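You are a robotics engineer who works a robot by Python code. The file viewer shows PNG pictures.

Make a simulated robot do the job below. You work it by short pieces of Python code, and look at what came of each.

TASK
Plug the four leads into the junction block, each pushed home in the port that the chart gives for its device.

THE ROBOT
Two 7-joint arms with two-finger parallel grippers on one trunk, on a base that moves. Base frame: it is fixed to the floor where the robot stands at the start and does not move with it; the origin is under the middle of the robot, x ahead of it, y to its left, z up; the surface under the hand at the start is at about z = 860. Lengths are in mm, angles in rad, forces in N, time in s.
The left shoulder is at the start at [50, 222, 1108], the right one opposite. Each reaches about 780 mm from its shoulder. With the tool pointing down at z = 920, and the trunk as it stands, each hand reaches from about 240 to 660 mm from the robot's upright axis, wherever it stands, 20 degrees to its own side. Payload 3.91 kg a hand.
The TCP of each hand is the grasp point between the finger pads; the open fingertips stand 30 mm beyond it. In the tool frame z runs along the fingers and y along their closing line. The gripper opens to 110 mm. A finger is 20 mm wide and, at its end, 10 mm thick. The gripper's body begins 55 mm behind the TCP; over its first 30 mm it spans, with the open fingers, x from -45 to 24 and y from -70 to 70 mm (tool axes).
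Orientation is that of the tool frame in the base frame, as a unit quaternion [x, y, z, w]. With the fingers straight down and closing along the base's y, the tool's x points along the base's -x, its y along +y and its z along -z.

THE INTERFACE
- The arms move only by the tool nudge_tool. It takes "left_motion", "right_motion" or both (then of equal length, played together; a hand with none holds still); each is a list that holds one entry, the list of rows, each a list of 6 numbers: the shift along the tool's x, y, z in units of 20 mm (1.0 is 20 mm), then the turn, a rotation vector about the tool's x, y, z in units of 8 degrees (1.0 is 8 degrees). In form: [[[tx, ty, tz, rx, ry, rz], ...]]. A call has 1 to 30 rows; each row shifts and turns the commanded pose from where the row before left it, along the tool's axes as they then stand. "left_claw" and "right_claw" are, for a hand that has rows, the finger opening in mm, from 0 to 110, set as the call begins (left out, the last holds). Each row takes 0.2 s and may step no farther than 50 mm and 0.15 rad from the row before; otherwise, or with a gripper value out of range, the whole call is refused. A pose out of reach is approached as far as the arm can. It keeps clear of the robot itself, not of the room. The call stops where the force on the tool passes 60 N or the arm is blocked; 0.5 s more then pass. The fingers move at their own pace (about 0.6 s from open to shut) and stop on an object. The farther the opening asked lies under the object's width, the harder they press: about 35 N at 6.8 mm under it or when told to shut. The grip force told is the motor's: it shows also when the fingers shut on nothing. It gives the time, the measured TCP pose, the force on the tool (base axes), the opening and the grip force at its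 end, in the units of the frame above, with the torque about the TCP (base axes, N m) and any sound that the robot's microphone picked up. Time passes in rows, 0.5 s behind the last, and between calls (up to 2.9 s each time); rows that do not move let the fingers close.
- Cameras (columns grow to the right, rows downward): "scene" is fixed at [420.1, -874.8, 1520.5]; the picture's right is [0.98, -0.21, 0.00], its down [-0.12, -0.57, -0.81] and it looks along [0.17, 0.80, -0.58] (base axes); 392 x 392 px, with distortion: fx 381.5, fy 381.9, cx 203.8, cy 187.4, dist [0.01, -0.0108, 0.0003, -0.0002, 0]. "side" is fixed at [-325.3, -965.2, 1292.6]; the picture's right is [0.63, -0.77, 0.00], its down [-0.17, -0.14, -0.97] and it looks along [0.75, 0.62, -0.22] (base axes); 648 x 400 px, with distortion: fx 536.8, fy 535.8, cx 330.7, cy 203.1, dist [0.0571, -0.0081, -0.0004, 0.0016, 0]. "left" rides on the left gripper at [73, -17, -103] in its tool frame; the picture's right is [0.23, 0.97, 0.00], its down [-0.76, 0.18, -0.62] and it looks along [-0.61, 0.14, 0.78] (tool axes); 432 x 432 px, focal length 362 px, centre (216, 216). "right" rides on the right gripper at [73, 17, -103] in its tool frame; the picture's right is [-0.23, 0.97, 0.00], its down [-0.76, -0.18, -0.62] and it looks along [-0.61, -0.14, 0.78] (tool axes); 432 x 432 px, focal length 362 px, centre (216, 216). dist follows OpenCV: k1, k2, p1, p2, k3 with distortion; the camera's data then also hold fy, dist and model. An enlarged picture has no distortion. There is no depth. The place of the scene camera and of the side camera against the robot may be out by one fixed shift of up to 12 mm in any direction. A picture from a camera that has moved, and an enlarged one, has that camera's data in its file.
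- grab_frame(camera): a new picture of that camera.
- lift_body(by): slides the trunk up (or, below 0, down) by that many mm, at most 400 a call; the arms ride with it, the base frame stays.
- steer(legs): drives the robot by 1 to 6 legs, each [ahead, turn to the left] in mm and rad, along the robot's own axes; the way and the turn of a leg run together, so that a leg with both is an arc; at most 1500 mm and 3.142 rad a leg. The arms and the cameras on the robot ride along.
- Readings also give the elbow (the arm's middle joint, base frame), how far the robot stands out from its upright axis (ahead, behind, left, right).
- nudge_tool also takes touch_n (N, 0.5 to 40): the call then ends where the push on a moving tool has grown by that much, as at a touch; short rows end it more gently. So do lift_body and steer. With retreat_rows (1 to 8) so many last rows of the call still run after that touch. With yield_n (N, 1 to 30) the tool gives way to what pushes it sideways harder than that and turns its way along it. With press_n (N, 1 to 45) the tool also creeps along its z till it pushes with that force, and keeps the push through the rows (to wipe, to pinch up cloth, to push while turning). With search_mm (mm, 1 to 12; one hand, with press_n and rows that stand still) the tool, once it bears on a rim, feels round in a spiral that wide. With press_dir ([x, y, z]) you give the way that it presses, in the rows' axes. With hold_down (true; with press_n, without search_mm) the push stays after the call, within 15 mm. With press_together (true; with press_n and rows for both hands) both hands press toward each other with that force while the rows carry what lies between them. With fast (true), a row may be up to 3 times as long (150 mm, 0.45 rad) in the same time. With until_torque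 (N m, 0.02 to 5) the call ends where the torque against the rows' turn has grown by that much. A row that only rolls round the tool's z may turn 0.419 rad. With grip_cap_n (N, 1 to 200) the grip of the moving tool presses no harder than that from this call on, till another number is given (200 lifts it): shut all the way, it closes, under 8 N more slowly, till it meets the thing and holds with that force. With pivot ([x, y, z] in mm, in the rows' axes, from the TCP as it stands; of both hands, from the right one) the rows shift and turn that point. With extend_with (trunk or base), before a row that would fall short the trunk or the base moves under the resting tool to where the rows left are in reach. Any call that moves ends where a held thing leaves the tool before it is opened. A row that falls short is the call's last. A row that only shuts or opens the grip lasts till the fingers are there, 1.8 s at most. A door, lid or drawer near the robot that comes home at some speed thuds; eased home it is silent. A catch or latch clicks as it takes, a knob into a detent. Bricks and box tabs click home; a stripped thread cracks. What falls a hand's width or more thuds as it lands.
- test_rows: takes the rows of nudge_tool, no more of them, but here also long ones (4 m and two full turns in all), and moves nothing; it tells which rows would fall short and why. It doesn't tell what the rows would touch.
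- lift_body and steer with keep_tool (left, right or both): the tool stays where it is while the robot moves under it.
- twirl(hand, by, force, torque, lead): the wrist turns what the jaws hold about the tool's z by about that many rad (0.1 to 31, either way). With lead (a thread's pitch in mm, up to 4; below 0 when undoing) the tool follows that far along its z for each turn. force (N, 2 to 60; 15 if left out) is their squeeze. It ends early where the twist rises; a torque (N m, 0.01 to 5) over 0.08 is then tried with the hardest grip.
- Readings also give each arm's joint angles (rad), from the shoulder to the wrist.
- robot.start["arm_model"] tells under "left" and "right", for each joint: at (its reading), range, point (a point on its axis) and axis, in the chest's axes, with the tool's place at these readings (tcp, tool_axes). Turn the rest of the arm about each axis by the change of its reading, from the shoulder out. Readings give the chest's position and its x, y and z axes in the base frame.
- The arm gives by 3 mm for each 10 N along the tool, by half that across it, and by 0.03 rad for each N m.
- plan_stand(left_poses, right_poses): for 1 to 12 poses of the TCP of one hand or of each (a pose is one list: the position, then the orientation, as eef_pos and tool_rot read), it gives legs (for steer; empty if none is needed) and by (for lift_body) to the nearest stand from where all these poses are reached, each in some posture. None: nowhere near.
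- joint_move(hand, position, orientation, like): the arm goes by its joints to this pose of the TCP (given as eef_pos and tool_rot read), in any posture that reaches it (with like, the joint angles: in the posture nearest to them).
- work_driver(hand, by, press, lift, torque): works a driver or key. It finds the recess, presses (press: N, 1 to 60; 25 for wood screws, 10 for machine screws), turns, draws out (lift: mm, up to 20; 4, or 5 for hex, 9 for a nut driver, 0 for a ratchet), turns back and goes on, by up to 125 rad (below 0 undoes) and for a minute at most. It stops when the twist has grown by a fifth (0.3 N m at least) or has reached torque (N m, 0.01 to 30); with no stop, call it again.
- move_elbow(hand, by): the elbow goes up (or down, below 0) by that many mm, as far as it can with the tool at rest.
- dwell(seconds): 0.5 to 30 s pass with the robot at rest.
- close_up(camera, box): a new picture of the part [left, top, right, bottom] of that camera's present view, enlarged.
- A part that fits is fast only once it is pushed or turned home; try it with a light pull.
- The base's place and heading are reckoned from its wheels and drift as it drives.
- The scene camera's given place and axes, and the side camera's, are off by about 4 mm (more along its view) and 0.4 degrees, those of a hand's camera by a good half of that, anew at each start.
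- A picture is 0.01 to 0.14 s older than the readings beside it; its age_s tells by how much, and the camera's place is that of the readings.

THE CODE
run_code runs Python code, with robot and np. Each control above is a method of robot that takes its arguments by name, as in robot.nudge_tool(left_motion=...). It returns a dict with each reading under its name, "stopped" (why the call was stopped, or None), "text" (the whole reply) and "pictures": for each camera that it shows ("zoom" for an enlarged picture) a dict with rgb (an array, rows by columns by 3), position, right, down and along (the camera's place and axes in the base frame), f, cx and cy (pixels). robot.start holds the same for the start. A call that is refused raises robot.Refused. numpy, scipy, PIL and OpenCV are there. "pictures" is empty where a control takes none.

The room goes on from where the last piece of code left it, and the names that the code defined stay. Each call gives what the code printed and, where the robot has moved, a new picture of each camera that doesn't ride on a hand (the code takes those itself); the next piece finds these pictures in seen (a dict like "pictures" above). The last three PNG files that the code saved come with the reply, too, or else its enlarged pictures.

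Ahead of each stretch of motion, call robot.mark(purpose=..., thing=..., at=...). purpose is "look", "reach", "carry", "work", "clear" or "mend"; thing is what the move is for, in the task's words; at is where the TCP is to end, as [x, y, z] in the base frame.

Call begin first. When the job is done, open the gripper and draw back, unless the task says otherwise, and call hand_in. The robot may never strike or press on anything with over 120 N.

Request:
begin()

```text
The code runs in /workdir/runs/start0.
time_s: 0.0
left_eef_pos: [530.8, 152.8, 1088.3]
left_tool_rot: [0.0, 1.0, 0.0, 0.0]
left_contact_force: [-0.9, 0.7, 0.0]
left_moment: [0.02, 0.01, -0.01]
left_finger_gap: 110.3
left_grasp_force: 0.1
left_joint angles: [1.878, 0.422, -1.511, 1.136, -1.388, 1.854, -2.393]
left_elbow: [316.1, 326.7, 1195.8]
right_eef_pos: [390.8, -278.5, 1123.9]
right_tool_rot: [0.0, 1.0, -0.001, -0.001]
right_contact_force: [0.9, 0.8, 0.4]
right_moment: [0.01, -0.01, 0.0]
right_finger_gap: 109.9
right_grasp_force: 0.0
right_joint angles: [-0.361, 2.353, 0.641, 1.77, -0.838, 1.552, -2.555]
right_elbow: [142.1, -425.2, 1307.2]
trunk travel left (down, up): [-350.0, 132.0]
robot x, y, heading: [-0.4, -0.5, -0.0]
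stands out: [580.0, 293.0, 391.0, 500.0]
chest position: [0.2, -0.5, 1107.5]
chest axes: [[1.0, 0.0, 0.0], [0.0, 1.0, 0.0], [0.0, 0.0, 1.0]]
at 0 s; pictures: scene, side
```

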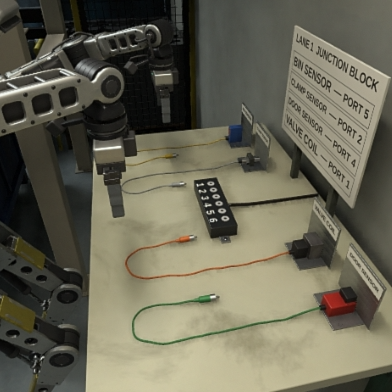

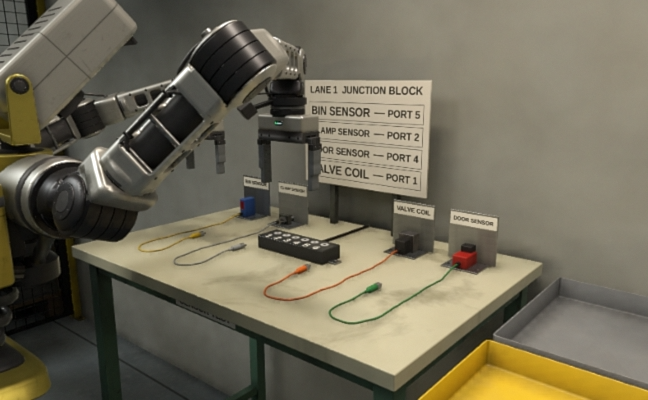

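```python
from PIL import Image
import os
print(os.getcwd())
print({k:(v if k not in('pictures','text') else '...') for k,v in robot.start.items()})
def sv(p,name):
    Image.fromarray(p['rgb']).save(name)
def zoom(cam,box,name=None):
    r=robot.close_up(camera=cam,box=box)
    p=r['pictures']['zoom']
    if name: sv(p,name)
    return p
z=zoom('scene',[170,160,270,260],'a.png')
print({k:(v if k!='rgb' else v.shape) for k,v in z.items()})
l=robot.grab_frame(camera='left')['pictures']['left'];sv(l,'l.png')
r=robot.grab_frame(camera='right')['pictures']['right'];sv(r,'r.png')
print({k:(v if k!='rgb' else v.shape) for k,v in l.items()})
print({k:(v if k!='rgb' else v.shape) for k,v in r.items()})
```

```text
/workdir/runs/start0
{'stopped': None, 'text': '...', 'time_s': 0.0, 'left_eef_pos': [530.8, 152.8, 1088.3], 'left_tool_rot': [0.0, 1.0, 0.0, 0.0], 'left_contact_force': [-0.9, 0.7, 0.0], 'left_moment': [0.02, 0.01, -0.01], 'left_finger_gap': 110.3, 'left_grasp_force': 0.1, 'left_joint angles': [1.878, 0.422, -1.511, 1.136, -1.388, 1.854, -2.393], 'left_elbow': [316.1, 326.7, 1195.8], 'right_eef_pos': [390.8, -278.5, 1123.9], 'right_tool_rot': [0.0, 1.0, -0.001, -0.001], 'right_contact_force': [0.9, 0.8, 0.4], 'right_moment': [0.01, -0.01, 0.0], 'right_finger_gap': 109.9, 'right_grasp_force': 0.0, 'right_joint angles': [-0.361, 2.353, 0.641, 1.77, -0.838, 1.552, -2.555], 'right_elbow': [142.1, -425.2, 1307.2], 'trunk travel left (down, up)': [-350.0, 132.0], 'robot x, y, heading': [-0.4, -0.5, -0.0], 'stands out': [580.0, 293.0, 391.0, 500.0], 'chest position': [0.2, -0.5, 1107.5], 'chest axes': [[1.0, 0.0, 0.0], [0.0, 1.0, 0.0], [0.0, 0.0, 1.0]], 'pictures': '...', 'arm_model': {'left': {'at': [1.8785, 0.42307, -1.51215, 1.13656, -1.38771, 1.85389, -2.3925], 'range':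 [[-1.15192, 2.96706], [-0.40143, 2.56563], [-2.56563, 2.56563], [0.03491, 2.51327], [-2.86234, 2.86234], [-2.00713, 2.00713], [-3.00197, 3.00197]], 'point': [[50.0, 157.8, 0.0], [50.0, 222.2, 0.0], [127.6, 258.9, 24.7], [316.1, 326.2, 85.8], [393.6, 281.2, 115.1], [531.4, 153.3, 169.8], [531.4, 153.3, 114.8]], 'axis': [[0.0, -1.0, 0.0], [-0.3029, 0.0, 0.953], [-0.869, -0.4106, -0.2762], [0.3253, -0.0534, -0.9441], [-0.7039, 0.653, -0.2795], [0.6801, 0.7331, 0.0], [-0.0002, 0.0002, 1.0]], 'slides': [False, False, False, False, False, False, False], 'tcp': [531.5, 153.2, -20.2], 'tool_axes': [[-1.0, -0.0012, -0.0002], [-0.0012, 1.0, -0.0002], [0.0002, -0.0002, -1.0]]}, 'right': {'at': [-0.36076, 2.35253, 0.64001, 1.77029, -0.83863, 1.55125, -2.55534], 'range': [[-1.15192, 2.96706], [-0.40143, 2.56563], [-2.56563, 2.56563], [0.03491, 2.51327], [-2.86234, 2.86234], [-2.00713, 2.00713], [-3.00197, 3.00197]], 'point': [[50.0, -157.8, 0.0], [50.0, -222.2, 0.0], [72.2, -285.6, 58.8], [142.0, -425.0, 198.4], [227.2, -386.3, 210.0], [390.3, -278.0, 206.2], [390.4, -278.0, 151.2]], 'axis': [[0.0, -1.0, 0.0], [-0.9356, 0.0, 0.353], [0.2487, -0.7097, 0.6591], [-0.3578, 0.565, 0.7435], [0.833, 0.553, -0.0194], [-0.5531, 0.8331, -0.0001], [0.0002, 0.0, -1.0]], 'slides': [False, False, False, False, False, False, False], 'tcp': [390.4, -278.0, 16.2], 'tool_axes': [[-1.0, 0.0002, -0.0002], [0.0002, 1.0, 0.0], [0.0002, 0.0, -1.0]]}}}
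{'position': array([ 420.1, -874.8, 1520.5]), 'right': array([ 0.9784, -0.2066,  0.    ]), 'down': array([-0.1201, -0.5686, -0.8138]), 'along': array([ 0.1682,  0.7962, -0.5812]), 'f': 1495.1, 'cx': 132.4, 'cy': 107.6, 'age_s': 0.106, 'rgb': (392, 392, 3)}
{'position': array([ 459.4,  135.9, 1190.4]), 'right': array([-0.2279,  0.9737, -0.0027]), 'down': array([0.7607, 0.1798, 0.6237]), 'along': array([ 0.6078,  0.1401, -0.7816]), 'f': 362.4, 'cx': 216.0, 'cy': 216.0, 'age_s': 0.102, 'rgb': (432, 432, 3)}
{'position': array([ 317.4, -259.9, 1227.8]), 'right': array([0.228 , 0.9737, 0.0011]), 'down': array([ 0.7615, -0.179 ,  0.6229]), 'along': array([ 0.6068, -0.1411, -0.7823]), 'f': 362.4, 'cx': 216.0, 'cy': 216.0, 'age_s': 0.081, 'rgb': (432, 432, 3)}
at 0 s; pictures: a.png, l.png, r.png
```

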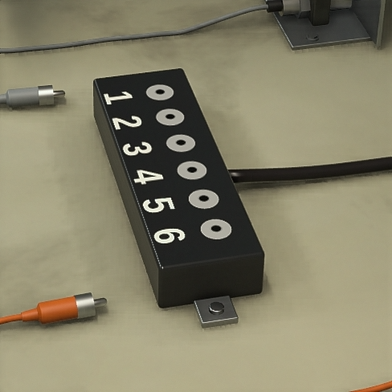

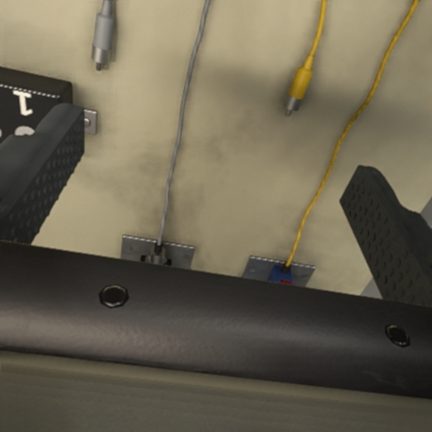

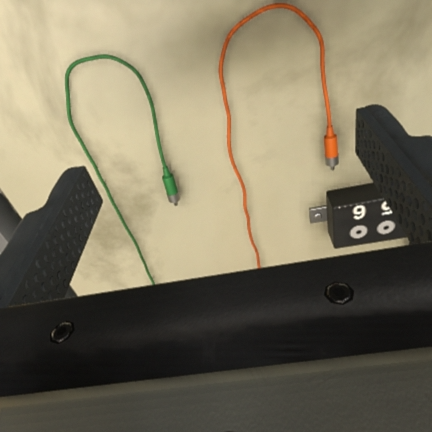

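```python
def mosaic(ps,name,cols=2):
    ims=[p['rgb'] if isinstance(p,dict) else p for p in ps]
    h=max(i.shape[0] for i in ims);w=max(i.shape[1] for i in ims)
    rows=(len(ims)+cols-1)//cols
    M=np.zeros((rows*h,cols*w,3),np.uint8)
    for k,i in enumerate(ims):
        M[(k//cols)*h:(k//cols)*h+i.shape[0],(k%cols)*w:(k%cols)*w+i.shape[1]]=i
    Image.fromarray(M).save(name)
a=zoom('scene',[270,15,392,215]);b=zoom('scene',[215,95,285,175]);c=zoom('scene',[280,190,392,340])
mosaic([a,b,c],'a.png',3)
a=zoom('side',[225,165,325,235]);b=zoom('side',[380,190,510,280]);c=zoom('side',[295,70,440,200]);d=zoom('side',[245,215,355,285])
mosaic([a,b,c,d],'b.png',2)
print(a['rgb'].shape,b['rgb'].shape,c['rgb'].shape)
```

```text
(398, 648, 3) (398, 648, 3) (398, 648, 3)
at 0 s; pictures: a.png, b.png
```

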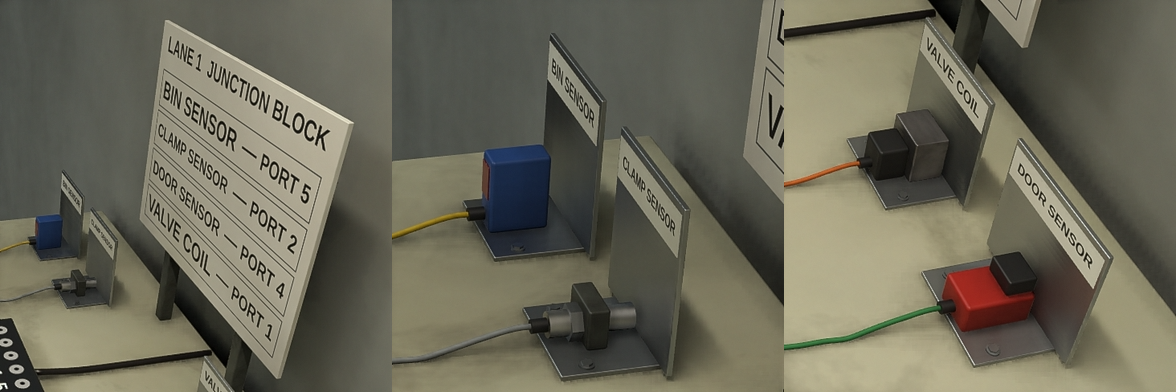

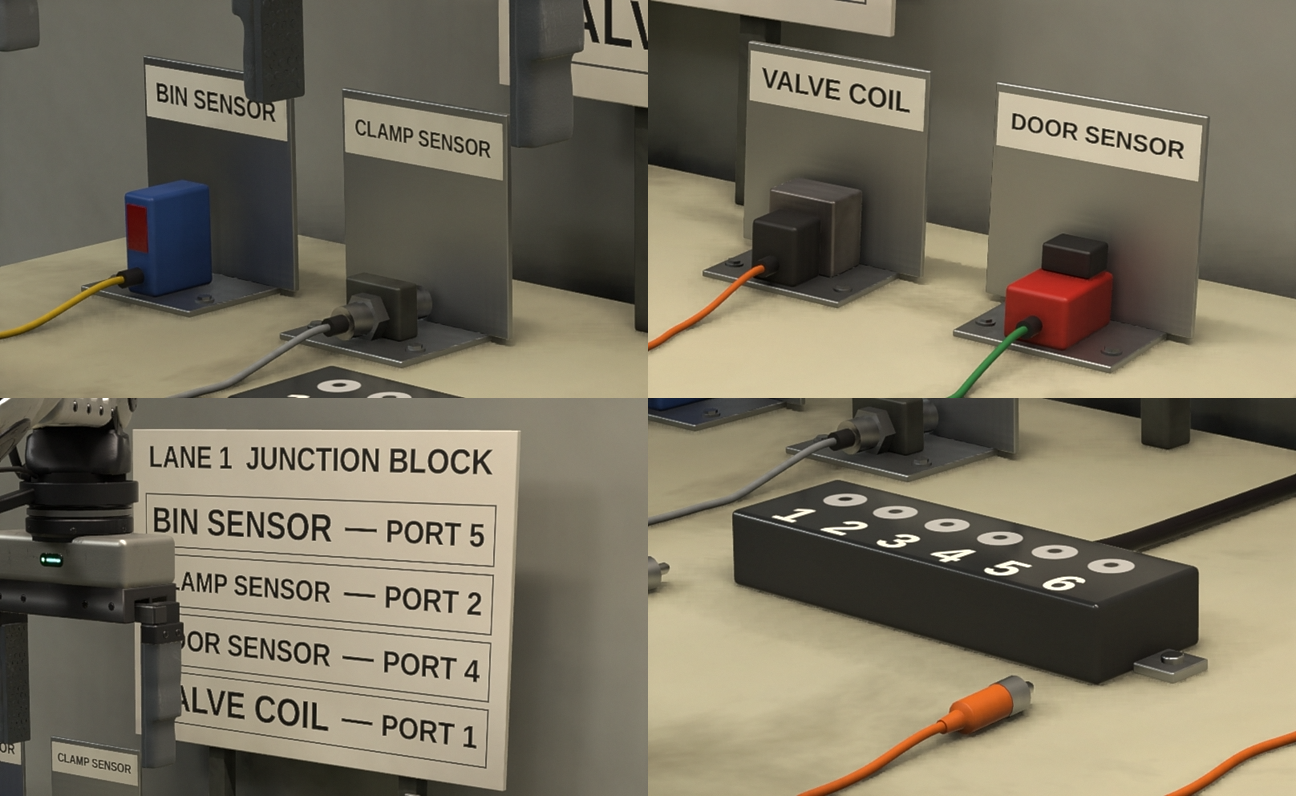

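```python
Z={}
Z['s_block']=zoom('scene',[180,175,250,245])
Z['s_or']=zoom('scene',[155,208,220,273])
Z['s_gr']=zoom('scene',[175,266,240,331])
Z['s_ye']=zoom('scene',[140,138,205,203])
def up(p,k=2):
    return np.array(Image.fromarray(p['rgb']).resize((p['rgb'].shape[1]*k,p['rgb'].shape[0]*k),Image.BICUBIC))
mosaic([up(Z[k]) for k in ['s_block','s_or','s_gr','s_ye']],'a.png',2)
Z['r_or']=zoom('right',[296,110,368,182]);Z['r_gr']=zoom('right',[135,150,207,222]);Z['r_bl']=zoom('right',[305,165,405,265])
Z['l_gy']=zoom('left',[66,4,138,76]);Z['l_ye']=zoom('left',[264,50,336,122]);Z['l_bl']=zoom('left',[0,55,100,155])
mosaic([Z[k] for k in ['r_or','r_gr','r_bl','l_gy','l_ye','l_bl']],'b.png',3)
Z['d_bl']=zoom('side',[245,215,353,282]);Z['d_gr']=zoom('side',[320,255,428,322]);Z['d_ye']=zoom('side',[160,210,268,277])
mosaic([Z[k] for k in ['d_bl','d_gr','d_ye']],'c.png',2)
```

```text
at 0 s; pictures: a.png, b.png, c.png
```

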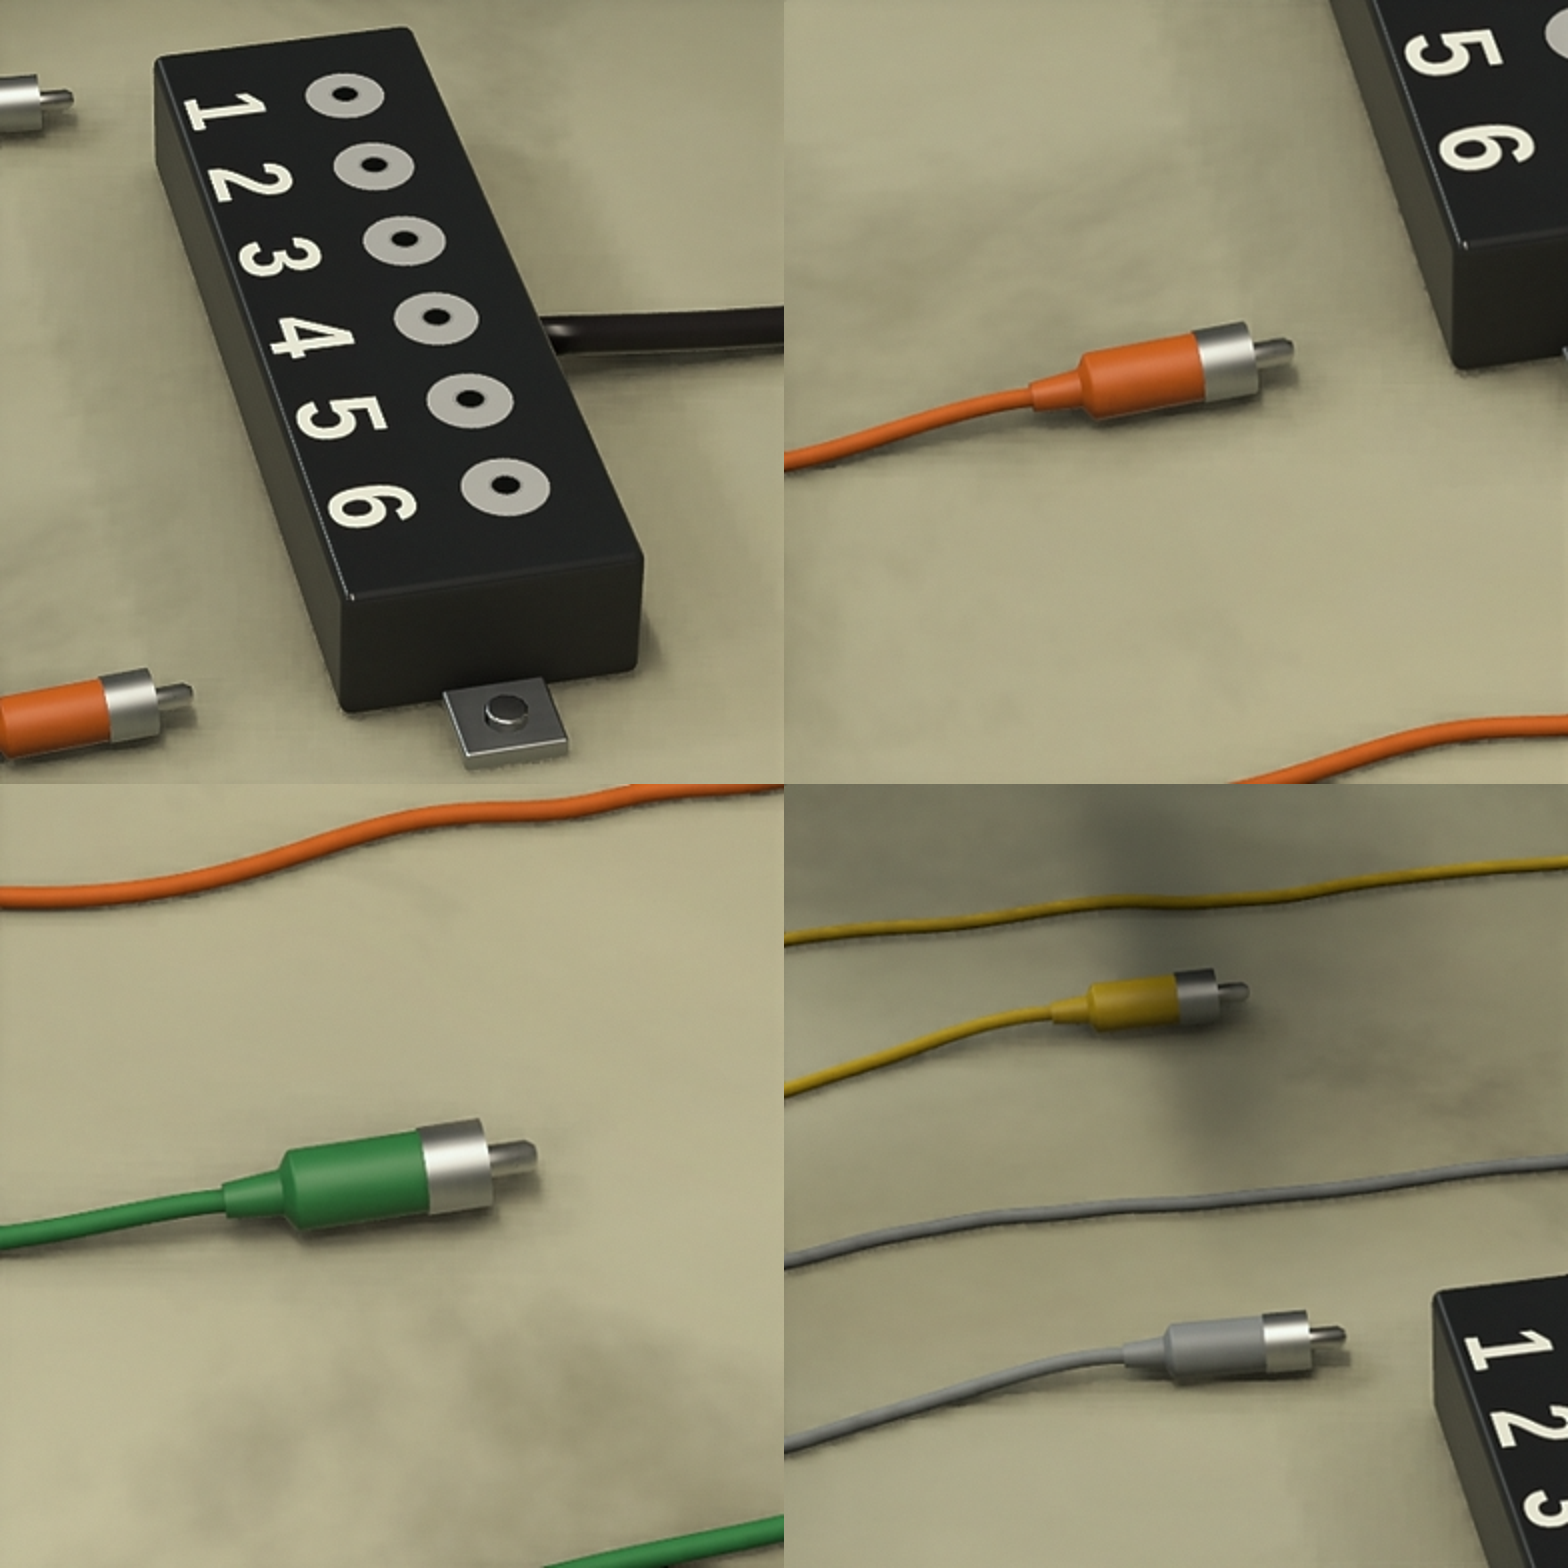

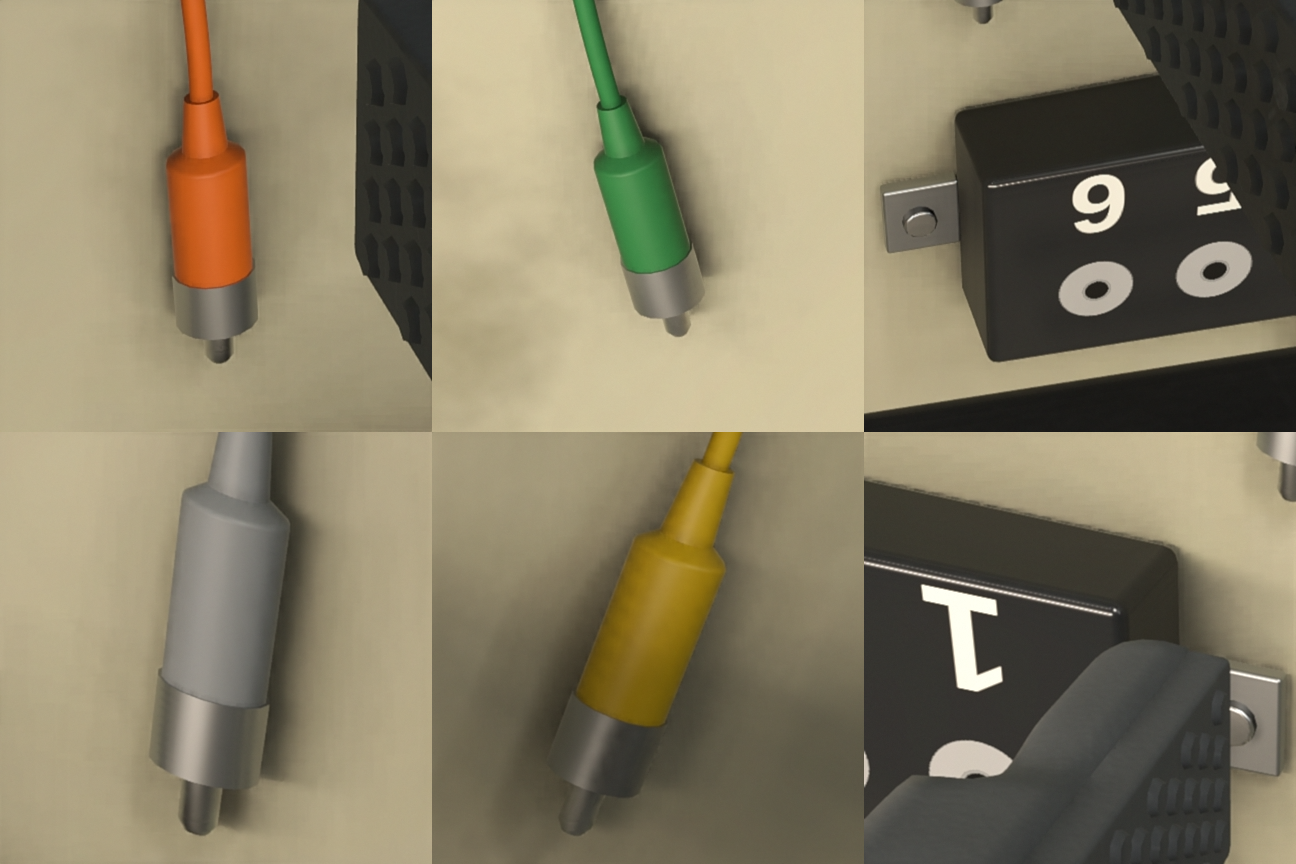

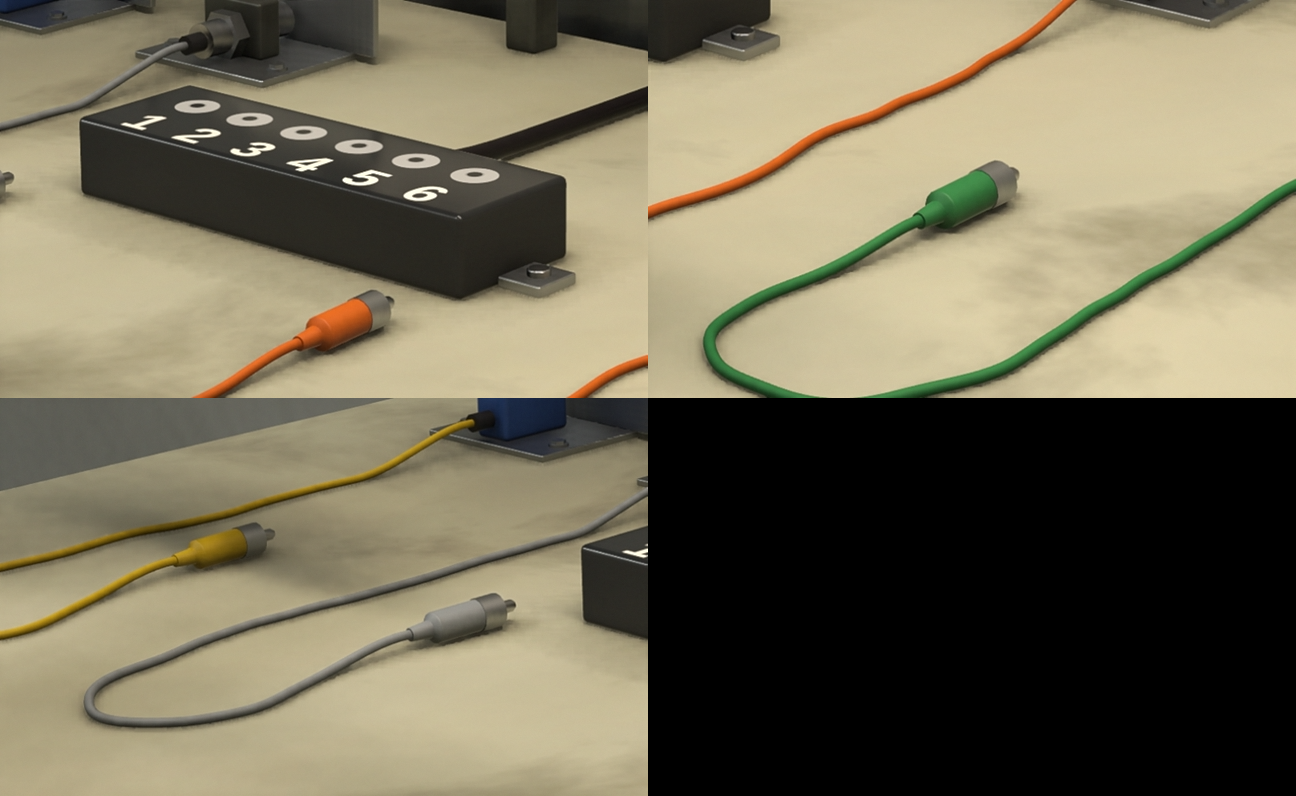

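```python
from scipy.spatial.transform import Rotation as Rot, Slerp
from scipy.optimize import least_squares
np.set_printoptions(precision=2,suppress=True,linewidth=160)
def ray(p,u,v):
    d=p['along']+p['right']*(u-p['cx'])/p['f']+p['down']*(v-p['cy'])/p.get('fy',p['f'])
    return np.array(p['position']),d/np.linalg.norm(d)
def proj(p,X):
    d=np.array(X)-p['position'];z=d@p['along']
    return np.stack([p['cx']+p['f']*(d@p['right'])/z,p['cy']+p.get('fy',p['f'])*(d@p['down'])/z],-1)
def tri(rs):
    A=sum(np.eye(3)-np.outer(d,d) for o,d in rs);b=sum((np.eye(3)-np.outer(d,d))@o for o,d in rs)
    X=np.linalg.solve(A,b)
    return X,[round(float(np.linalg.norm(np.cross(X-o,d))),1) for o,d in rs]
def onz(p,u,v,z):
    o,d=ray(p,u,v);return o+d*(z-o[2])/d[2]
def S(k,u,v): return (k,(u%784)/2,(v%784)/2)
def H(k,u,v): return (k,u%432,v%432)
def D(k,u,v): return (k,u%648,v%398)
obs={
'p1':[S('s_block',345,95),D('d_bl',197.5,106),H('l_bl',974,777)],
'p2':[S('s_block',374,166),D('d_bl',250,119)],
'p3':[S('s_block',404.5,240.5),D('d_bl',303.5,132.5)],
'p4':[S('s_block',436.5,318.5),D('d_bl',358.5,146.5)],
'p5':[S('s_block',470,400.5),D('d_bl',416,161),H('r_bl',1214,269.5)],
'p6':[S('s_block',506,487),D('d_bl',475,175.5),H('r_bl',1096,288.5)],
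'or_tip':[S('s_or',1294,347),D('d_bl',392,299),H('r_or',219.5,357)],
'or_end':[S('s_or',1031,396),D('d_bl',300,343),H('r_or',201,98)],
'gr_tip':[S('s_gr',537,1154),D('d_gr',1017,171),H('r_gr',680,331)],
'gr_end':[S('s_gr',225,1200),D('d_gr',920,220),H('r_gr',611,103)],
'ye_tip':[S('s_ye',1249,991),D('d_ye',273,533),H('l_ye',571,831)],
'ye_end':[S('s_ye',1052,1013),D('d_ye',177,560),H('l_ye',715,465)],
'gy_tip':[S('s_ye',1346,1335),D('d_ye',514,604),H('l_gy',198,831)],
'gy_end':[S('s_ye',1125,1356),D('d_ye',412,633)],
'gy_sl':[S('s_ye',1263,1343),H('l_gy',214,688)],
'ye_sl':[S('s_ye',1176,998),H('l_ye',621,708)],
'or_sl':[S('s_or',1199,366),H('r_or',214,272)],
'gr_sl':[S('s_gr',423,1171),H('r_gr',657,256)],
'screw6':[S('s_block',507,708),D('d_bl',539,269),H('r_bl',920,223)],
'cnr_near6':[S('s_block',346,598),D('d_bl',460,218),H('r_bl',988,186)],
'cnr_near1':[S('s_block',156,59),D('d_bl',81,120),H('l_bl',1120,612)],
}
for n,o in obs.items():
    print(n,*tri([ray(Z[k],u,v) for k,u,v in o]), tri([ray(Z[k],u,v) for k,u,v in o[:2]]))
names=list(obs)
def adj(p,t,w):
    R=Rot.from_rotvec(w).as_matrix();q=dict(p)
    q['position']=p['position']+t
    for a in('right','down','along'):q[a]=R@p[a]
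    return q
def res(x):
    c=x[:24].reshape(4,6);sh=x[24:27];P=x[27:].reshape(-1,3);r=[]
    for i,n in enumerate(names):
        for k,u,v in obs[n]:
            j='sdlr'.index(k[0]);q=adj(Z[k],c[j,:3]+(sh if j<2 else 0),c[j,3:])
            r+=list((proj(q,P[i])-[u,v])/(1.0 if j<2 else 2.5))
    for j in range(4):
        s=1 if j<2 else .55
        r+=list(c[j,:3]/(2.5*s))+list(c[j,3:]/(0.0045*s))
    r+=list(sh/6)
    zs=[P[names.index('p%d'%i)][2] for i in range(1,7)];r+=list((np.array(zs)-np.mean(zs))/.2)
    zs=[P[names.index(a+'_tip')][2] for a in['or','gr','ye','gy']];r+=list((np.array(zs)-np.mean(zs))/.5)
    return np.array(r)
x0=np.r_[np.zeros(27),np.concatenate([tri([ray(Z[k],u,v) for k,u,v in obs[n]])[0] for n in names])]
s=least_squares(res,x0);print(s.cost)
CAM=s.x[:24].reshape(4,6);SH=s.x[24:27];print(CAM[:,:3],np.degrees(CAM[:,3:]),SH)
PT=dict(zip(names,s.x[27:].reshape(-1,3)))
cov=np.linalg.inv(s.jac.T@s.jac);print(np.sqrt(np.diag(cov))[27:30])
for n in names:print(n,PT[n])
```

```text
p1 [632.06   2.17 898.24] [8.8, 5.4, 5.1] (array([620.76, -15.27, 906.81]), [2.7, 2.7])
p2 [621.   -46.6  906.79] [2.5, 2.5] (array([621.  , -46.6 , 906.79]), [2.5, 2.5])
p3 [621.31 -77.63 906.59] [2.5, 2.5] (array([621.31, -77.63, 906.59]), [2.5, 2.5])
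p4 [ 621.66 -108.58  906.35] [2.4, 2.4] (array([ 621.66, -108.58,  906.35]), [2.4, 2.4])
p5 [ 626.74 -132.49  903.81] [5.6, 1.7, 4.6] (array([ 621.93, -139.97,  906.27]), [2.1, 2.1])
p6 [ 627.51 -163.28  903.13] [5.6, 2.1, 4.5] (array([ 622.32, -171.28,  906.21]), [2.0, 2.0])
or_tip [ 552.27 -184.26  874.95] [6.2, 2.3, 4.8] (array([ 546.96, -192.75,  878.76]), [2.2, 2.2])
or_end [ 498.52 -185.46  872.97] [6.8, 2.0, 5.7] (array([ 492.7 , -194.57,  877.01]), [1.8, 1.8])
gr_tip [ 563.77 -371.58  872.01] [5.8, 3.9, 4.5] (array([ 557.42, -379.91,  878.38]), [1.3, 1.3])
gr_end [ 509.53 -368.74  870.3 ] [6.0, 3.4, 4.7] (array([ 503.57, -376.78,  876.32]), [1.2, 1.2])
ye_tip [572.3  226.03 871.49] [10.1, 4.6, 6.3] (array([561.84, 205.63, 879.06]), [3.6, 3.6])
ye_end [518.12 227.48 869.96] [10.3, 5.1, 6.3] (array([507.97, 205.86, 878.41]), [3.4, 3.4])
gy_tip [570.99  56.38 869.76] [9.7, 5.1, 5.9] (array([559.93,  37.87, 878.77]), [2.9, 2.9])
gy_end [506.08  41.41 878.12] [3.0, 3.0] (array([506.08,  41.41, 878.12]), [3.0, 3.0])
gy_sl [550.53  59.27 863.31] [7.5, 7.5] (array([550.53,  59.27, 863.31]), [7.5, 7.5])
ye_sl [553.15 232.24 862.17] [7.5, 7.5] (array([553.15, 232.24, 862.17]), [7.5, 7.5])
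or_sl [ 533.75 -182.48  870.26] [5.9, 5.9] (array([ 533.75, -182.48,  870.26]), [5.9, 5.9])
gr_sl [ 544.28 -369.04  867.38] [5.0, 5.0] (array([ 544.28, -369.04,  867.38]), [5.0, 5.0])
screw6 [ 618.63 -203.73  874.04] [5.4, 2.4, 4.4] (array([ 613.16, -211.78,  877.89]), [1.6, 1.6])
cnr_near6 [ 585.31 -190.72  901.59] [5.9, 2.0, 5.0] (array([ 579.73, -199.01,  904.89]), [1.7, 1.7])
cnr_near1 [589.64  31.55 896.17] [10.0, 5.1, 6.3] (array([577.73,  12.61, 905.07]), [2.6, 2.6])
19.39105522039965
[[ 2.04 -1.63 -0.06]
 [-1.21  2.   -0.23]
 [-0.23 -0.42 -0.66]
 [-0.02  0.31  0.75]] [[ 0.38 -0.12 -0.26]
 [-0.1   0.13 -0.02]
 [-0.01  0.01 -0.12]
 [-0.11 -0.06  0.26]] [ 4.75  2.13 -1.67]
[1.53 1.32 1.72]
p1 [636.99   3.88 896.94]
p2 [637.72 -27.51 896.89]
p3 [637.71 -59.45 896.87]
p4 [637.69 -91.35 896.85]
p5 [ 637.73 -123.65  896.86]
p6 [ 637.88 -155.61  896.85]
or_tip [ 560.83 -177.69  869.1 ]
or_end [ 505.98 -179.38  867.56]
gr_tip [ 570.32 -368.46  868.95]
gr_end [ 515.5  -365.63  867.4 ]
ye_tip [578.53 230.14 868.99]
ye_end [523.67 231.2  868.16]
gy_tip [575.87  58.53 868.83]
gy_end [520.9   61.98 868.31]
gy_sl [555.82  60.05 868.49]
ye_sl [558.52 230.63 869.02]
or_sl [ 541.15 -178.43  868.58]
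gr_sl [ 550.39 -367.36  868.44]
screw6 [ 628.16 -197.16  868.14]
cnr_near6 [ 594.46 -184.01  895.65]
cnr_near1 [594.58  33.56 895.08]
at 0 s; pictures: none, as the robot has not moved
```

```python
Z['d_h']=zoom('side',[170,70,380,200]);Z['s_h']=zoom('scene',[55,110,175,230]);Z['s_hl']=zoom('scene',[115,35,215,135]);Z['s_f']=zoom('scene',[85,160,150,225])
Z['d_f']=zoom('side',[235,130,343,197])
mosaic([Z['d_h'],Z['d_f']],'a.png',2)
mosaic([up(Z['s_h']),up(Z['s_hl']),up(Z['s_f'])],'b.png',2)
print(robot.start['text'])
```

```text
time_s: 0.0
left_eef_pos: [530.8, 152.8, 1088.3]
left_tool_rot: [0.0, 1.0, 0.0, 0.0]
left_contact_force: [-0.9, 0.7, 0.0]
left_moment: [0.02, 0.01, -0.01]
left_finger_gap: 110.3
left_grasp_force: 0.1
left_joint angles: [1.878, 0.422, -1.511, 1.136, -1.388, 1.854, -2.393]
left_elbow: [316.1, 326.7, 1195.8]
right_eef_pos: [390.8, -278.5, 1123.9]
right_tool_rot: [0.0, 1.0, -0.001, -0.001]
right_contact_force: [0.9, 0.8, 0.4]
right_moment: [0.01, -0.01, 0.0]
right_finger_gap: 109.9
right_grasp_force: 0.0
right_joint angles: [-0.361, 2.353, 0.641, 1.77, -0.838, 1.552, -2.555]
right_elbow: [142.1, -425.2, 1307.2]
trunk travel left (down, up): [-350.0, 132.0]
robot x, y, heading: [-0.4, -0.5, -0.0]
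stands out: [580.0, 293.0, 391.0, 500.0]
chest position: [0.2, -0.5, 1107.5]
chest axes: [[1.0, 0.0, 0.0], [0.0, 1.0, 0.0], [0.0, 0.0, 1.0]]
at 0 s; pictures: a.png, b.png
```

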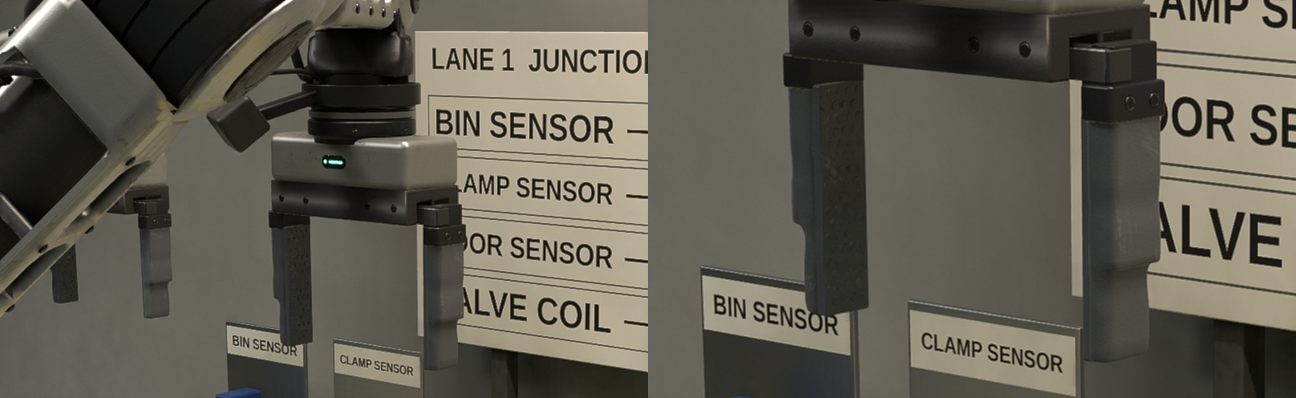

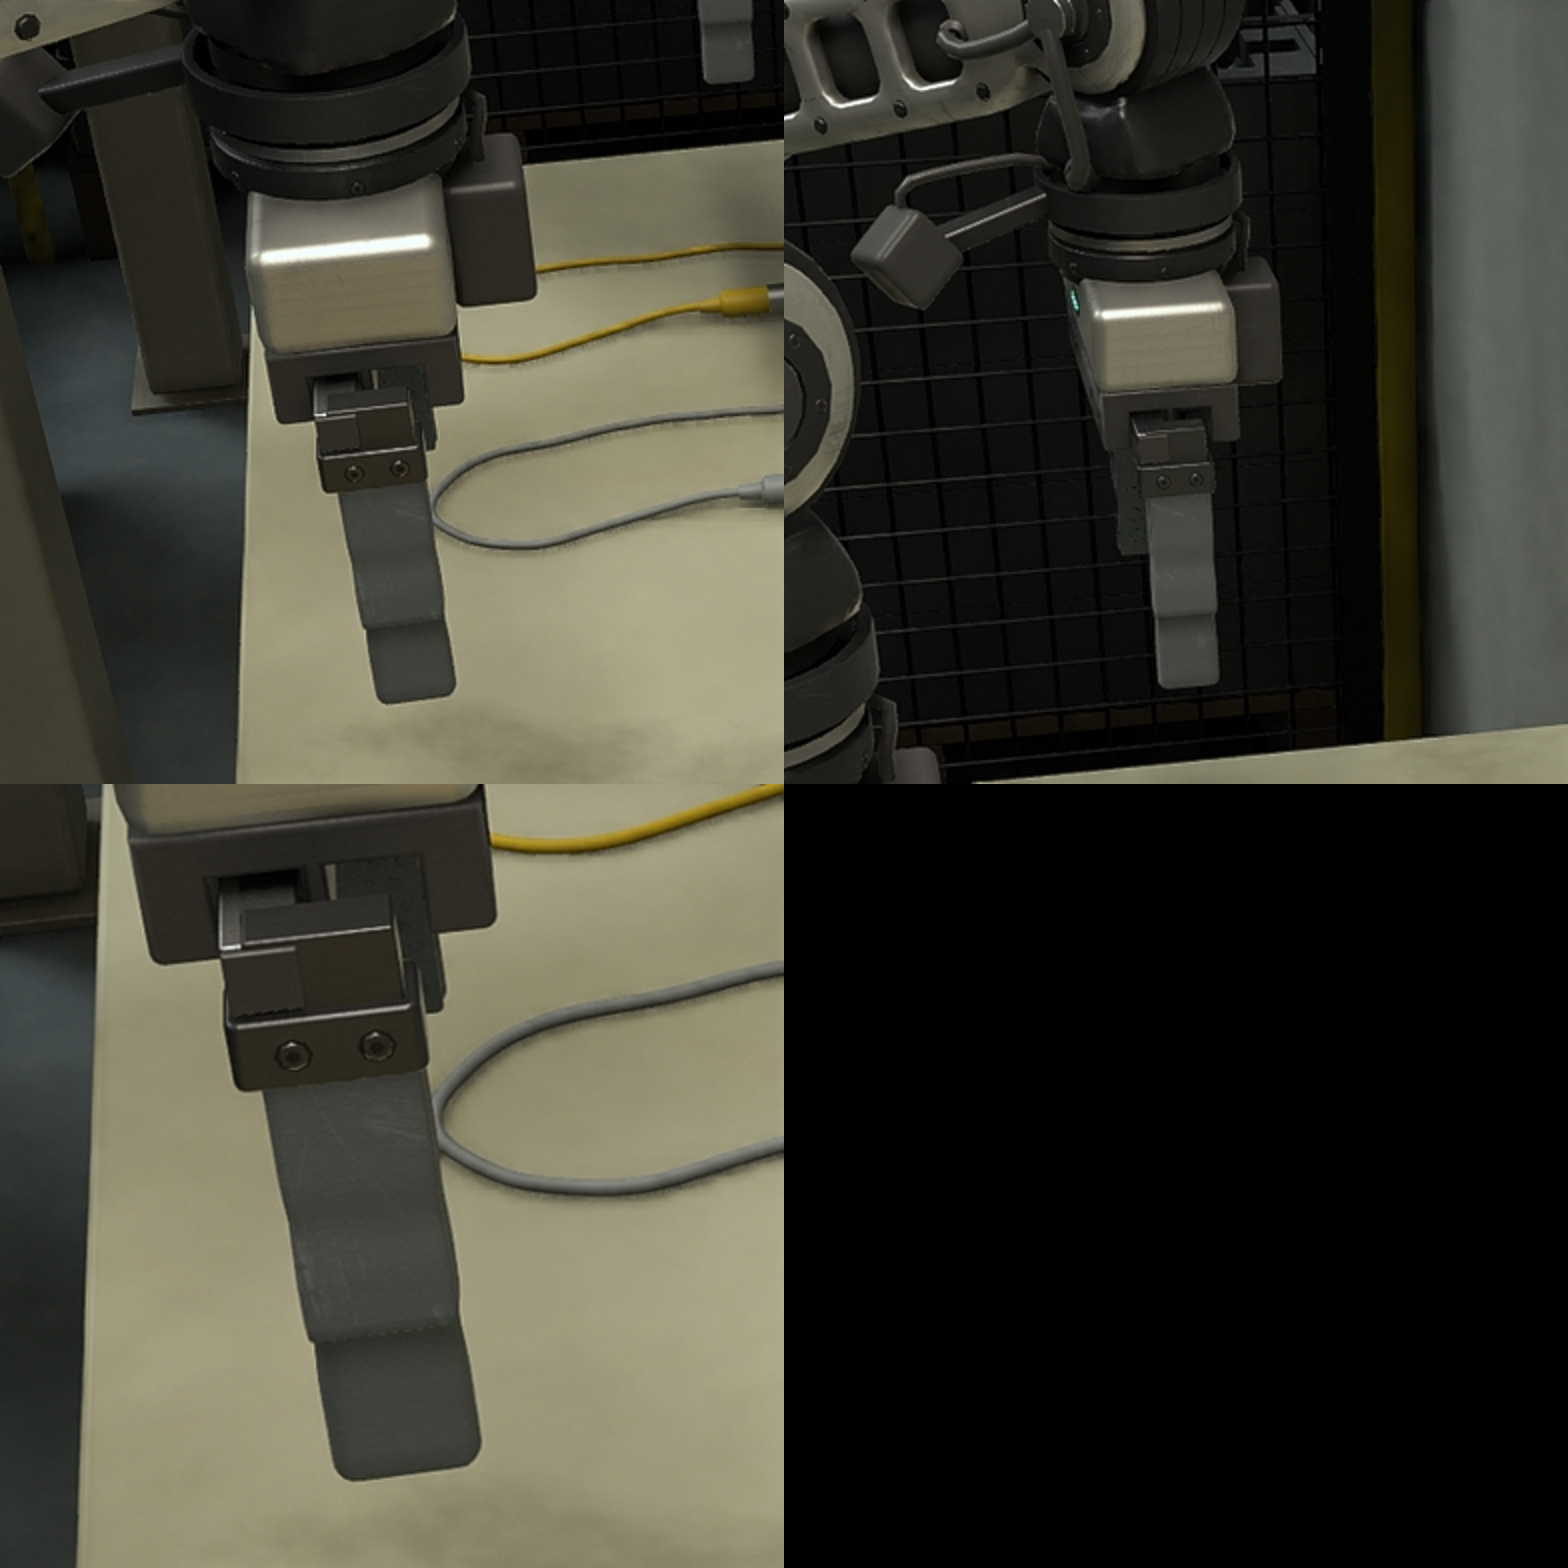

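```python
known=[(S('s_f',409,1473),[390.8,-343.0,1094.4]),(D('d_f',1123,359),[390.8,-343.0,1094.4]),(S('s_hl',1188,687),[530.8,88.2,1058.8])]
def res2(x):
    r=list(res(x));c=x[:24].reshape(4,6);sh=x[24:27]
    for (k,u,v),X in known:
        j='sdlr'.index(k[0]);q=adj(Z[k],c[j,:3]+sh,c[j,3:]);sc=q['f']/np.linalg.norm(X-q['position'])
        r+=list((proj(q,X)-[u,v])/sc/1.0)
    return np.array(r)
print(res2(s.x)[-6:])
s2=least_squares(res2,s.x);print(s2.cost,s2.fun[-6:])
CAM=s2.x[:24].reshape(4,6);SH=s2.x[24:27];print(CAM[:,:3],np.degrees(CAM[:,3:]),SH)
PT=dict(zip(names,s2.x[27:].reshape(-1,3)))
for n in names:print(n,PT[n])
def fix(p,cam):
    j={'scene':0,'side':1}[cam];return adj(p,CAM[j,:3]+SH,CAM[j,3:])
ST=dict(robot.start)
def pose(h): return np.array(ST[h+'_eef_pos'],float),Rot.from_quat(ST[h+'_tool_rot'])
R0=Rot.from_quat([0,1,0,0])
def Rz(d):return Rot.from_euler('z',d,degrees=True)
def Ry(d):return Rot.from_euler('y',d,degrees=True)
def Rpick(yaw,th=45):return Rz(yaw)*Ry(-th)*R0
def Rins(psi,th=45):return Rz(psi)*Ry(-(90-th))*R0*Rz(180)
G=np.array([5.6,0,25.6]);AX=np.array([-1,0,1])/2**.5
def torows(p0,r0,seq):
    rows=[]
    for p,r in seq:
        rows.append([float(v) for v in np.r_[r0.inv().apply(p-p0)/20,np.degrees((r0.inv()*r).as_rotvec())/8]]);p0,r0=p,r
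    return rows
def plug(n):
    t,e=PT[n+'_tip'],PT[n+'_end'];a=(t-e);a[2]=0;a/=np.linalg.norm(a)
    return t-32*a,np.degrees(np.arctan2(a[1],a[0]))
for h,n,port,psi in[('right','or','p1',40),('right','gr','p4',40),('left','gy','p2',-10),('left','ye','p5',-10),('right','gy','p2',45)]:
    g,yaw=plug(n);rp=Rpick(yaw);ri=Rins(psi)
    seq=[(g+[0,0,50]-rp.apply(G),rp),(g-rp.apply(G),rp),(g+[0,0,70]-rp.apply(G),rp),(PT[port]+[0,0,60]-ri.apply(G),ri),(PT[port]+[0,0,23]-ri.apply(G),ri)]
    t=robot.test_rows(**{h+'_motion':[torows(*pose(h),seq)]})
    print(h,n,g,yaw,t)
```

```text
[-0.35  1.    2.47  1.11  0.84  0.33]
20.599923224534102 [-0.5  -0.2   0.78  0.37  0.16 -0.11]
[[ 1.88 -1.68  0.46]
 [-1.02  1.53 -0.69]
 [ 0.09 -0.39 -0.77]
 [-0.1  -0.45  0.74]] [[ 0.39 -0.11 -0.28]
 [-0.06  0.18  0.04]
 [ 0.   -0.01 -0.13]
 [-0.15 -0.05  0.22]] [ 4.92 -0.85 -1.37]
p1 [637.91   3.53 895.88]
p2 [638.63 -27.91 895.82]
p3 [638.6  -59.96 895.8 ]
p4 [638.57 -91.97 895.78]
p5 [ 638.58 -124.4   895.79]
p6 [ 638.73 -156.46  895.78]
or_tip [ 561.43 -178.66  868.05]
or_end [ 506.43 -180.39  866.57]
gr_tip [ 570.88 -369.96  867.88]
gr_end [ 515.91 -367.15  866.37]
ye_tip [579.3  230.49 867.96]
ye_end [524.28 231.51 867.19]
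gy_tip [576.62  58.34 867.77]
gy_end [521.46  61.63 867.37]
gy_sl [556.5   59.88 867.42]
ye_sl [559.25 230.98 867.95]
or_sl [ 541.68 -179.36  867.52]
gr_sl [ 550.89 -368.87  867.38]
screw6 [ 628.95 -198.12  867.01]
cnr_near6 [ 595.17 -184.96  894.61]
cnr_near1 [595.39  33.28 894.07]
right or [ 529.45 -179.66  868.05] 1.8001807538964096 {'stopped': None, 'text': 'right hand would fall short: row 4, 5 (row 4: joint 1, 2 at its end (1 is at the shoulder); short by 131.0 mm and 1.728 rad; another posture of the arm reaches the last pose; with extend_with the robot looks for a place from which the rows are in reach)', 'right hand would fall short': 'row 4, 5 (row 4: joint 1, 2 at its end (1 is at the shoulder); short by 131.0 mm and 1.728 rad; another posture of the arm reaches the last pose; with extend_with the robot looks for a place from which the rows are in reach)', 'pictures': {}}
right gr [ 538.92 -368.33  867.88] -2.9270481765939818 {'stopped': None, 'text': 'right hand would fall short: row 4, 5 (row 4: joint 1, 2 at its end (1 is at the shoulder); short by 27.0 mm and 0.244 rad; another posture of the arm reaches the last pose; with extend_with the robot looks for a place from which the rows are in reach)', 'right hand would fall short': 'row 4, 5 (row 4: joint 1, 2 at its end (1 is at the shoulder); short by 27.0 mm and 0.244 rad; another posture of the arm reaches the last pose; with extend_with the robot looks for a place from which the rows are in reach)', 'pictures': {}}
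left gy [544.67  60.24 867.77] -3.4051990163409234 {'stopped': None, 'text': 'every row is in reach', 'every row is in reach': '', 'pictures': {}}
left ye [547.31 231.08 867.96] -1.0629684683365457 {'stopped': None, 'text': 'every row is in reach', 'every row is in reach': '', 'pictures': {}}
right gy [544.67  60.24 867.77] -3.4051990163409234 {'stopped': None, 'text': 'right hand would fall short: row 1, 2, 3, 4, 5 (row 1: joint 1, 2 at its end (1 is at the shoulder); short by 195.0 mm and 0.367 rad; another posture of the arm reaches the last pose; with extend_with the robot looks for a place from which the rows are in reach)', 'right hand would fall short': 'row 1, 2, 3, 4, 5 (row 1: joint 1, 2 at its end (1 is at the shoulder); short by 195.0 mm and 0.367 rad; another posture of the arm reaches the last pose; with extend_with the robot looks for a place from which the rows are in reach)', 'pictures': {}}
at 0 s; pictures: scene, side
```

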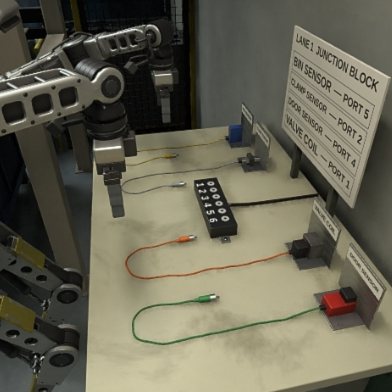

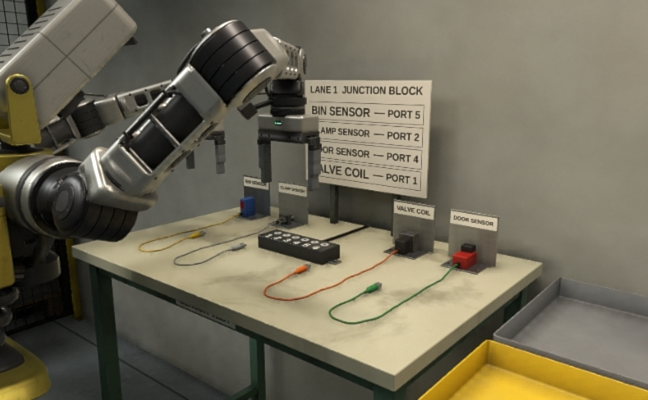

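```python
AM=robot.start['arm_model']
def fk(h,q,chest=None):
    m=AM[h];R=np.eye(3);t=np.zeros(3);pts=[]
    c=np.array(ST['chest position'] if chest is None else chest)
    for i in range(7):
        a=np.array(m['axis'][i]);a=a/np.linalg.norm(a);p=np.array(m['point'][i])
        pts.append(R@p+t+c)
        Ri=Rot.from_rotvec(a*(q[i]-m['at'][i])).as_matrix()
        t=t+R@(p-Ri@p);R=R@Ri
    return R@np.array(m['tcp'])+t+c,Rot.from_matrix(R@np.array(m['tool_axes']).T),np.array(pts)
def ik(h,p,r,q0,w=0.5):
    lo,hi=np.array(AM[h]['range']).T
    def f(q):
        P,R,_=fk(h,q);return np.r_[P-p,200*(R*r.inv()).as_rotvec(),w*(q-q0)]
    s=least_squares(f,np.clip(q0,lo+1e-3,hi-1e-3),bounds=(lo,hi));return s.x,np.linalg.norm(s.fun[:6])
rng=np.random.default_rng(0)
h='right';lo,hi=np.array(AM[h]['range']).T
g,yaw=plug('or');rp=Rpick(yaw);pp=g+[0,0,60]-rp.apply(G)
sols=[]
for i in range(60):
    q,e=ik(h,pp,rp,rng.uniform(lo,hi),0.05)
    if e<1: sols.append(q)
sols.sort(key=lambda q:q[0])
for q in sols: print(q,fk(h,q)[2][3],round(min((q-lo).min(),(hi-q).min()),2))
```

```text
[-1.15  2.35  0.99  2.07  0.84 -1.    1.54] [ 256.02 -423.34 1187.09] 0.0
[-1.08  2.38  0.9   2.07 -2.29  0.95 -1.54] [ 256.19 -415.73 1203.72] 0.07
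[-0.95  2.47  0.73  2.07  0.86 -0.85  1.71] [ 256.24 -396.26 1235.48] 0.09
[-0.87  2.56  0.61  2.07  0.85 -0.76  1.81] [ 255.6  -375.93 1260.1 ] 0.0
[-0.87  2.57  0.61  2.07  0.85 -0.76  1.82] [ 255.57 -375.23 1260.84] 0.0
[-0.87  2.57  0.61  2.07  0.85 -0.76  1.82] [ 255.57 -375.23 1260.84] 0.0
[-0.87  2.57  0.61  2.07  0.85 -0.76  1.82] [ 255.57 -375.23 1260.84] 0.0
[ 0.48 -0.2  -0.01  2.07 -0.18 -1.76 -0.11] [ 202.94 -162.7   858.45] 0.2
[ 0.48 -0.26  0.03  2.07 -0.22 -1.75 -0.16] [ 201.4  -147.54  861.65] 0.14
[ 0.49 -0.34  0.08  2.07  2.86  1.73  2.9 ] [ 199.16 -125.49  868.09] 0.0
[ 0.49 -0.4   0.12  2.07  2.82  1.71  2.83] [ 197.66 -108.59  874.71] 0.0
[ 0.49 -0.4   0.12  2.07  2.82  1.71  2.83] [ 197.66 -108.59  874.71] 0.0
[ 0.49 -0.4   0.12  2.07 -0.33 -1.71 -0.31] [ 197.8  -108.6   874.79] 0.0
[ 0.49 -0.4   0.12  2.07 -0.33 -1.71 -0.31] [ 197.8  -108.6   874.79] 0.0
[ 0.54  0.2  -0.27  2.07  0.14 -1.77  0.31] [ 216.5  -275.38  865.58] 0.24
[ 0.54  0.21 -0.27  2.07  0.15 -1.76  0.33] [ 216.97 -278.77  866.67] 0.24
[ 0.65  0.47 -0.5   2.07  0.36 -1.69  0.62] [ 227.91 -350.23  904.74] 0.32
[ 0.69  0.53 -0.55  2.07 -2.74  1.66 -2.47] [ 230.1  -363.6   915.83] 0.13
[ 0.8   0.65 -0.71  2.07  0.5  -1.6   0.82] [ 235.77 -392.51  947.24] 0.41
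[ 0.99  0.79 -0.96  2.07  0.61 -1.49  0.99] [ 242.55 -421.57  996.1 ] 0.44
[ 1.09  0.83 -1.09  2.07 -2.49  1.44 -2.08] [ 244.83 -429.82 1017.08] 0.37
[ 1.1   0.83 -1.09  2.07  0.66 -1.43  1.06] [ 245.12 -430.24 1018.67] 0.44
[ 1.32  0.88 -1.35  2.07  0.72 -1.34  1.19] [ 249.11 -439.82 1060.07] 0.44
[ 1.45  0.89 -1.51  2.07  0.75 -1.28  1.25] [ 251.   -441.95 1083.69] 0.44
[ 1.55  0.89 -1.62  2.07 -2.37  1.23 -1.84] [ 252.15 -442.11 1101.64] 0.44
[ 1.61  0.89 -1.7   2.07  0.78 -1.2   1.33] [ 252.99 -441.34 1113.28] 0.44
[ 1.85  0.85 -1.99  2.07 -2.32  1.08 -1.68] [ 255.11 -433.24 1158.93] 0.44
[ 1.87  0.84 -2.01  2.07  0.83 -1.07  1.47] [ 255.33 -432.13 1162.42] 0.44
[ 1.95  0.81 -2.1   2.07 -2.3   1.03 -1.62] [ 255.73 -426.88 1178.39] 0.44
[ 2.06  0.76 -2.24  2.07  0.85 -0.95  1.6 ] [ 256.29 -415.86 1203.29] 0.32
[ 2.09  0.74 -2.28  2.07  0.85 -0.93  1.62] [ 256.34 -412.35 1209.95] 0.29
[ 2.16  0.69 -2.37  2.07 -2.28  0.88 -1.46] [ 256.25 -402.35 1226.76] 0.2
[ 2.22  0.64 -2.45  2.07  0.86 -0.82  1.74] [ 256.11 -390.44 1243.22] 0.12
[ 2.28  0.58 -2.53  2.07  0.85 -0.76  1.82] [ 255.57 -375.27 1260.8 ] 0.03
[ 2.3   0.55 -2.57  2.07 -2.3   0.74 -1.29] [ 255.21 -369.01 1267.26] 0.0
at 0 s; pictures: none, as the robot has not moved
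```

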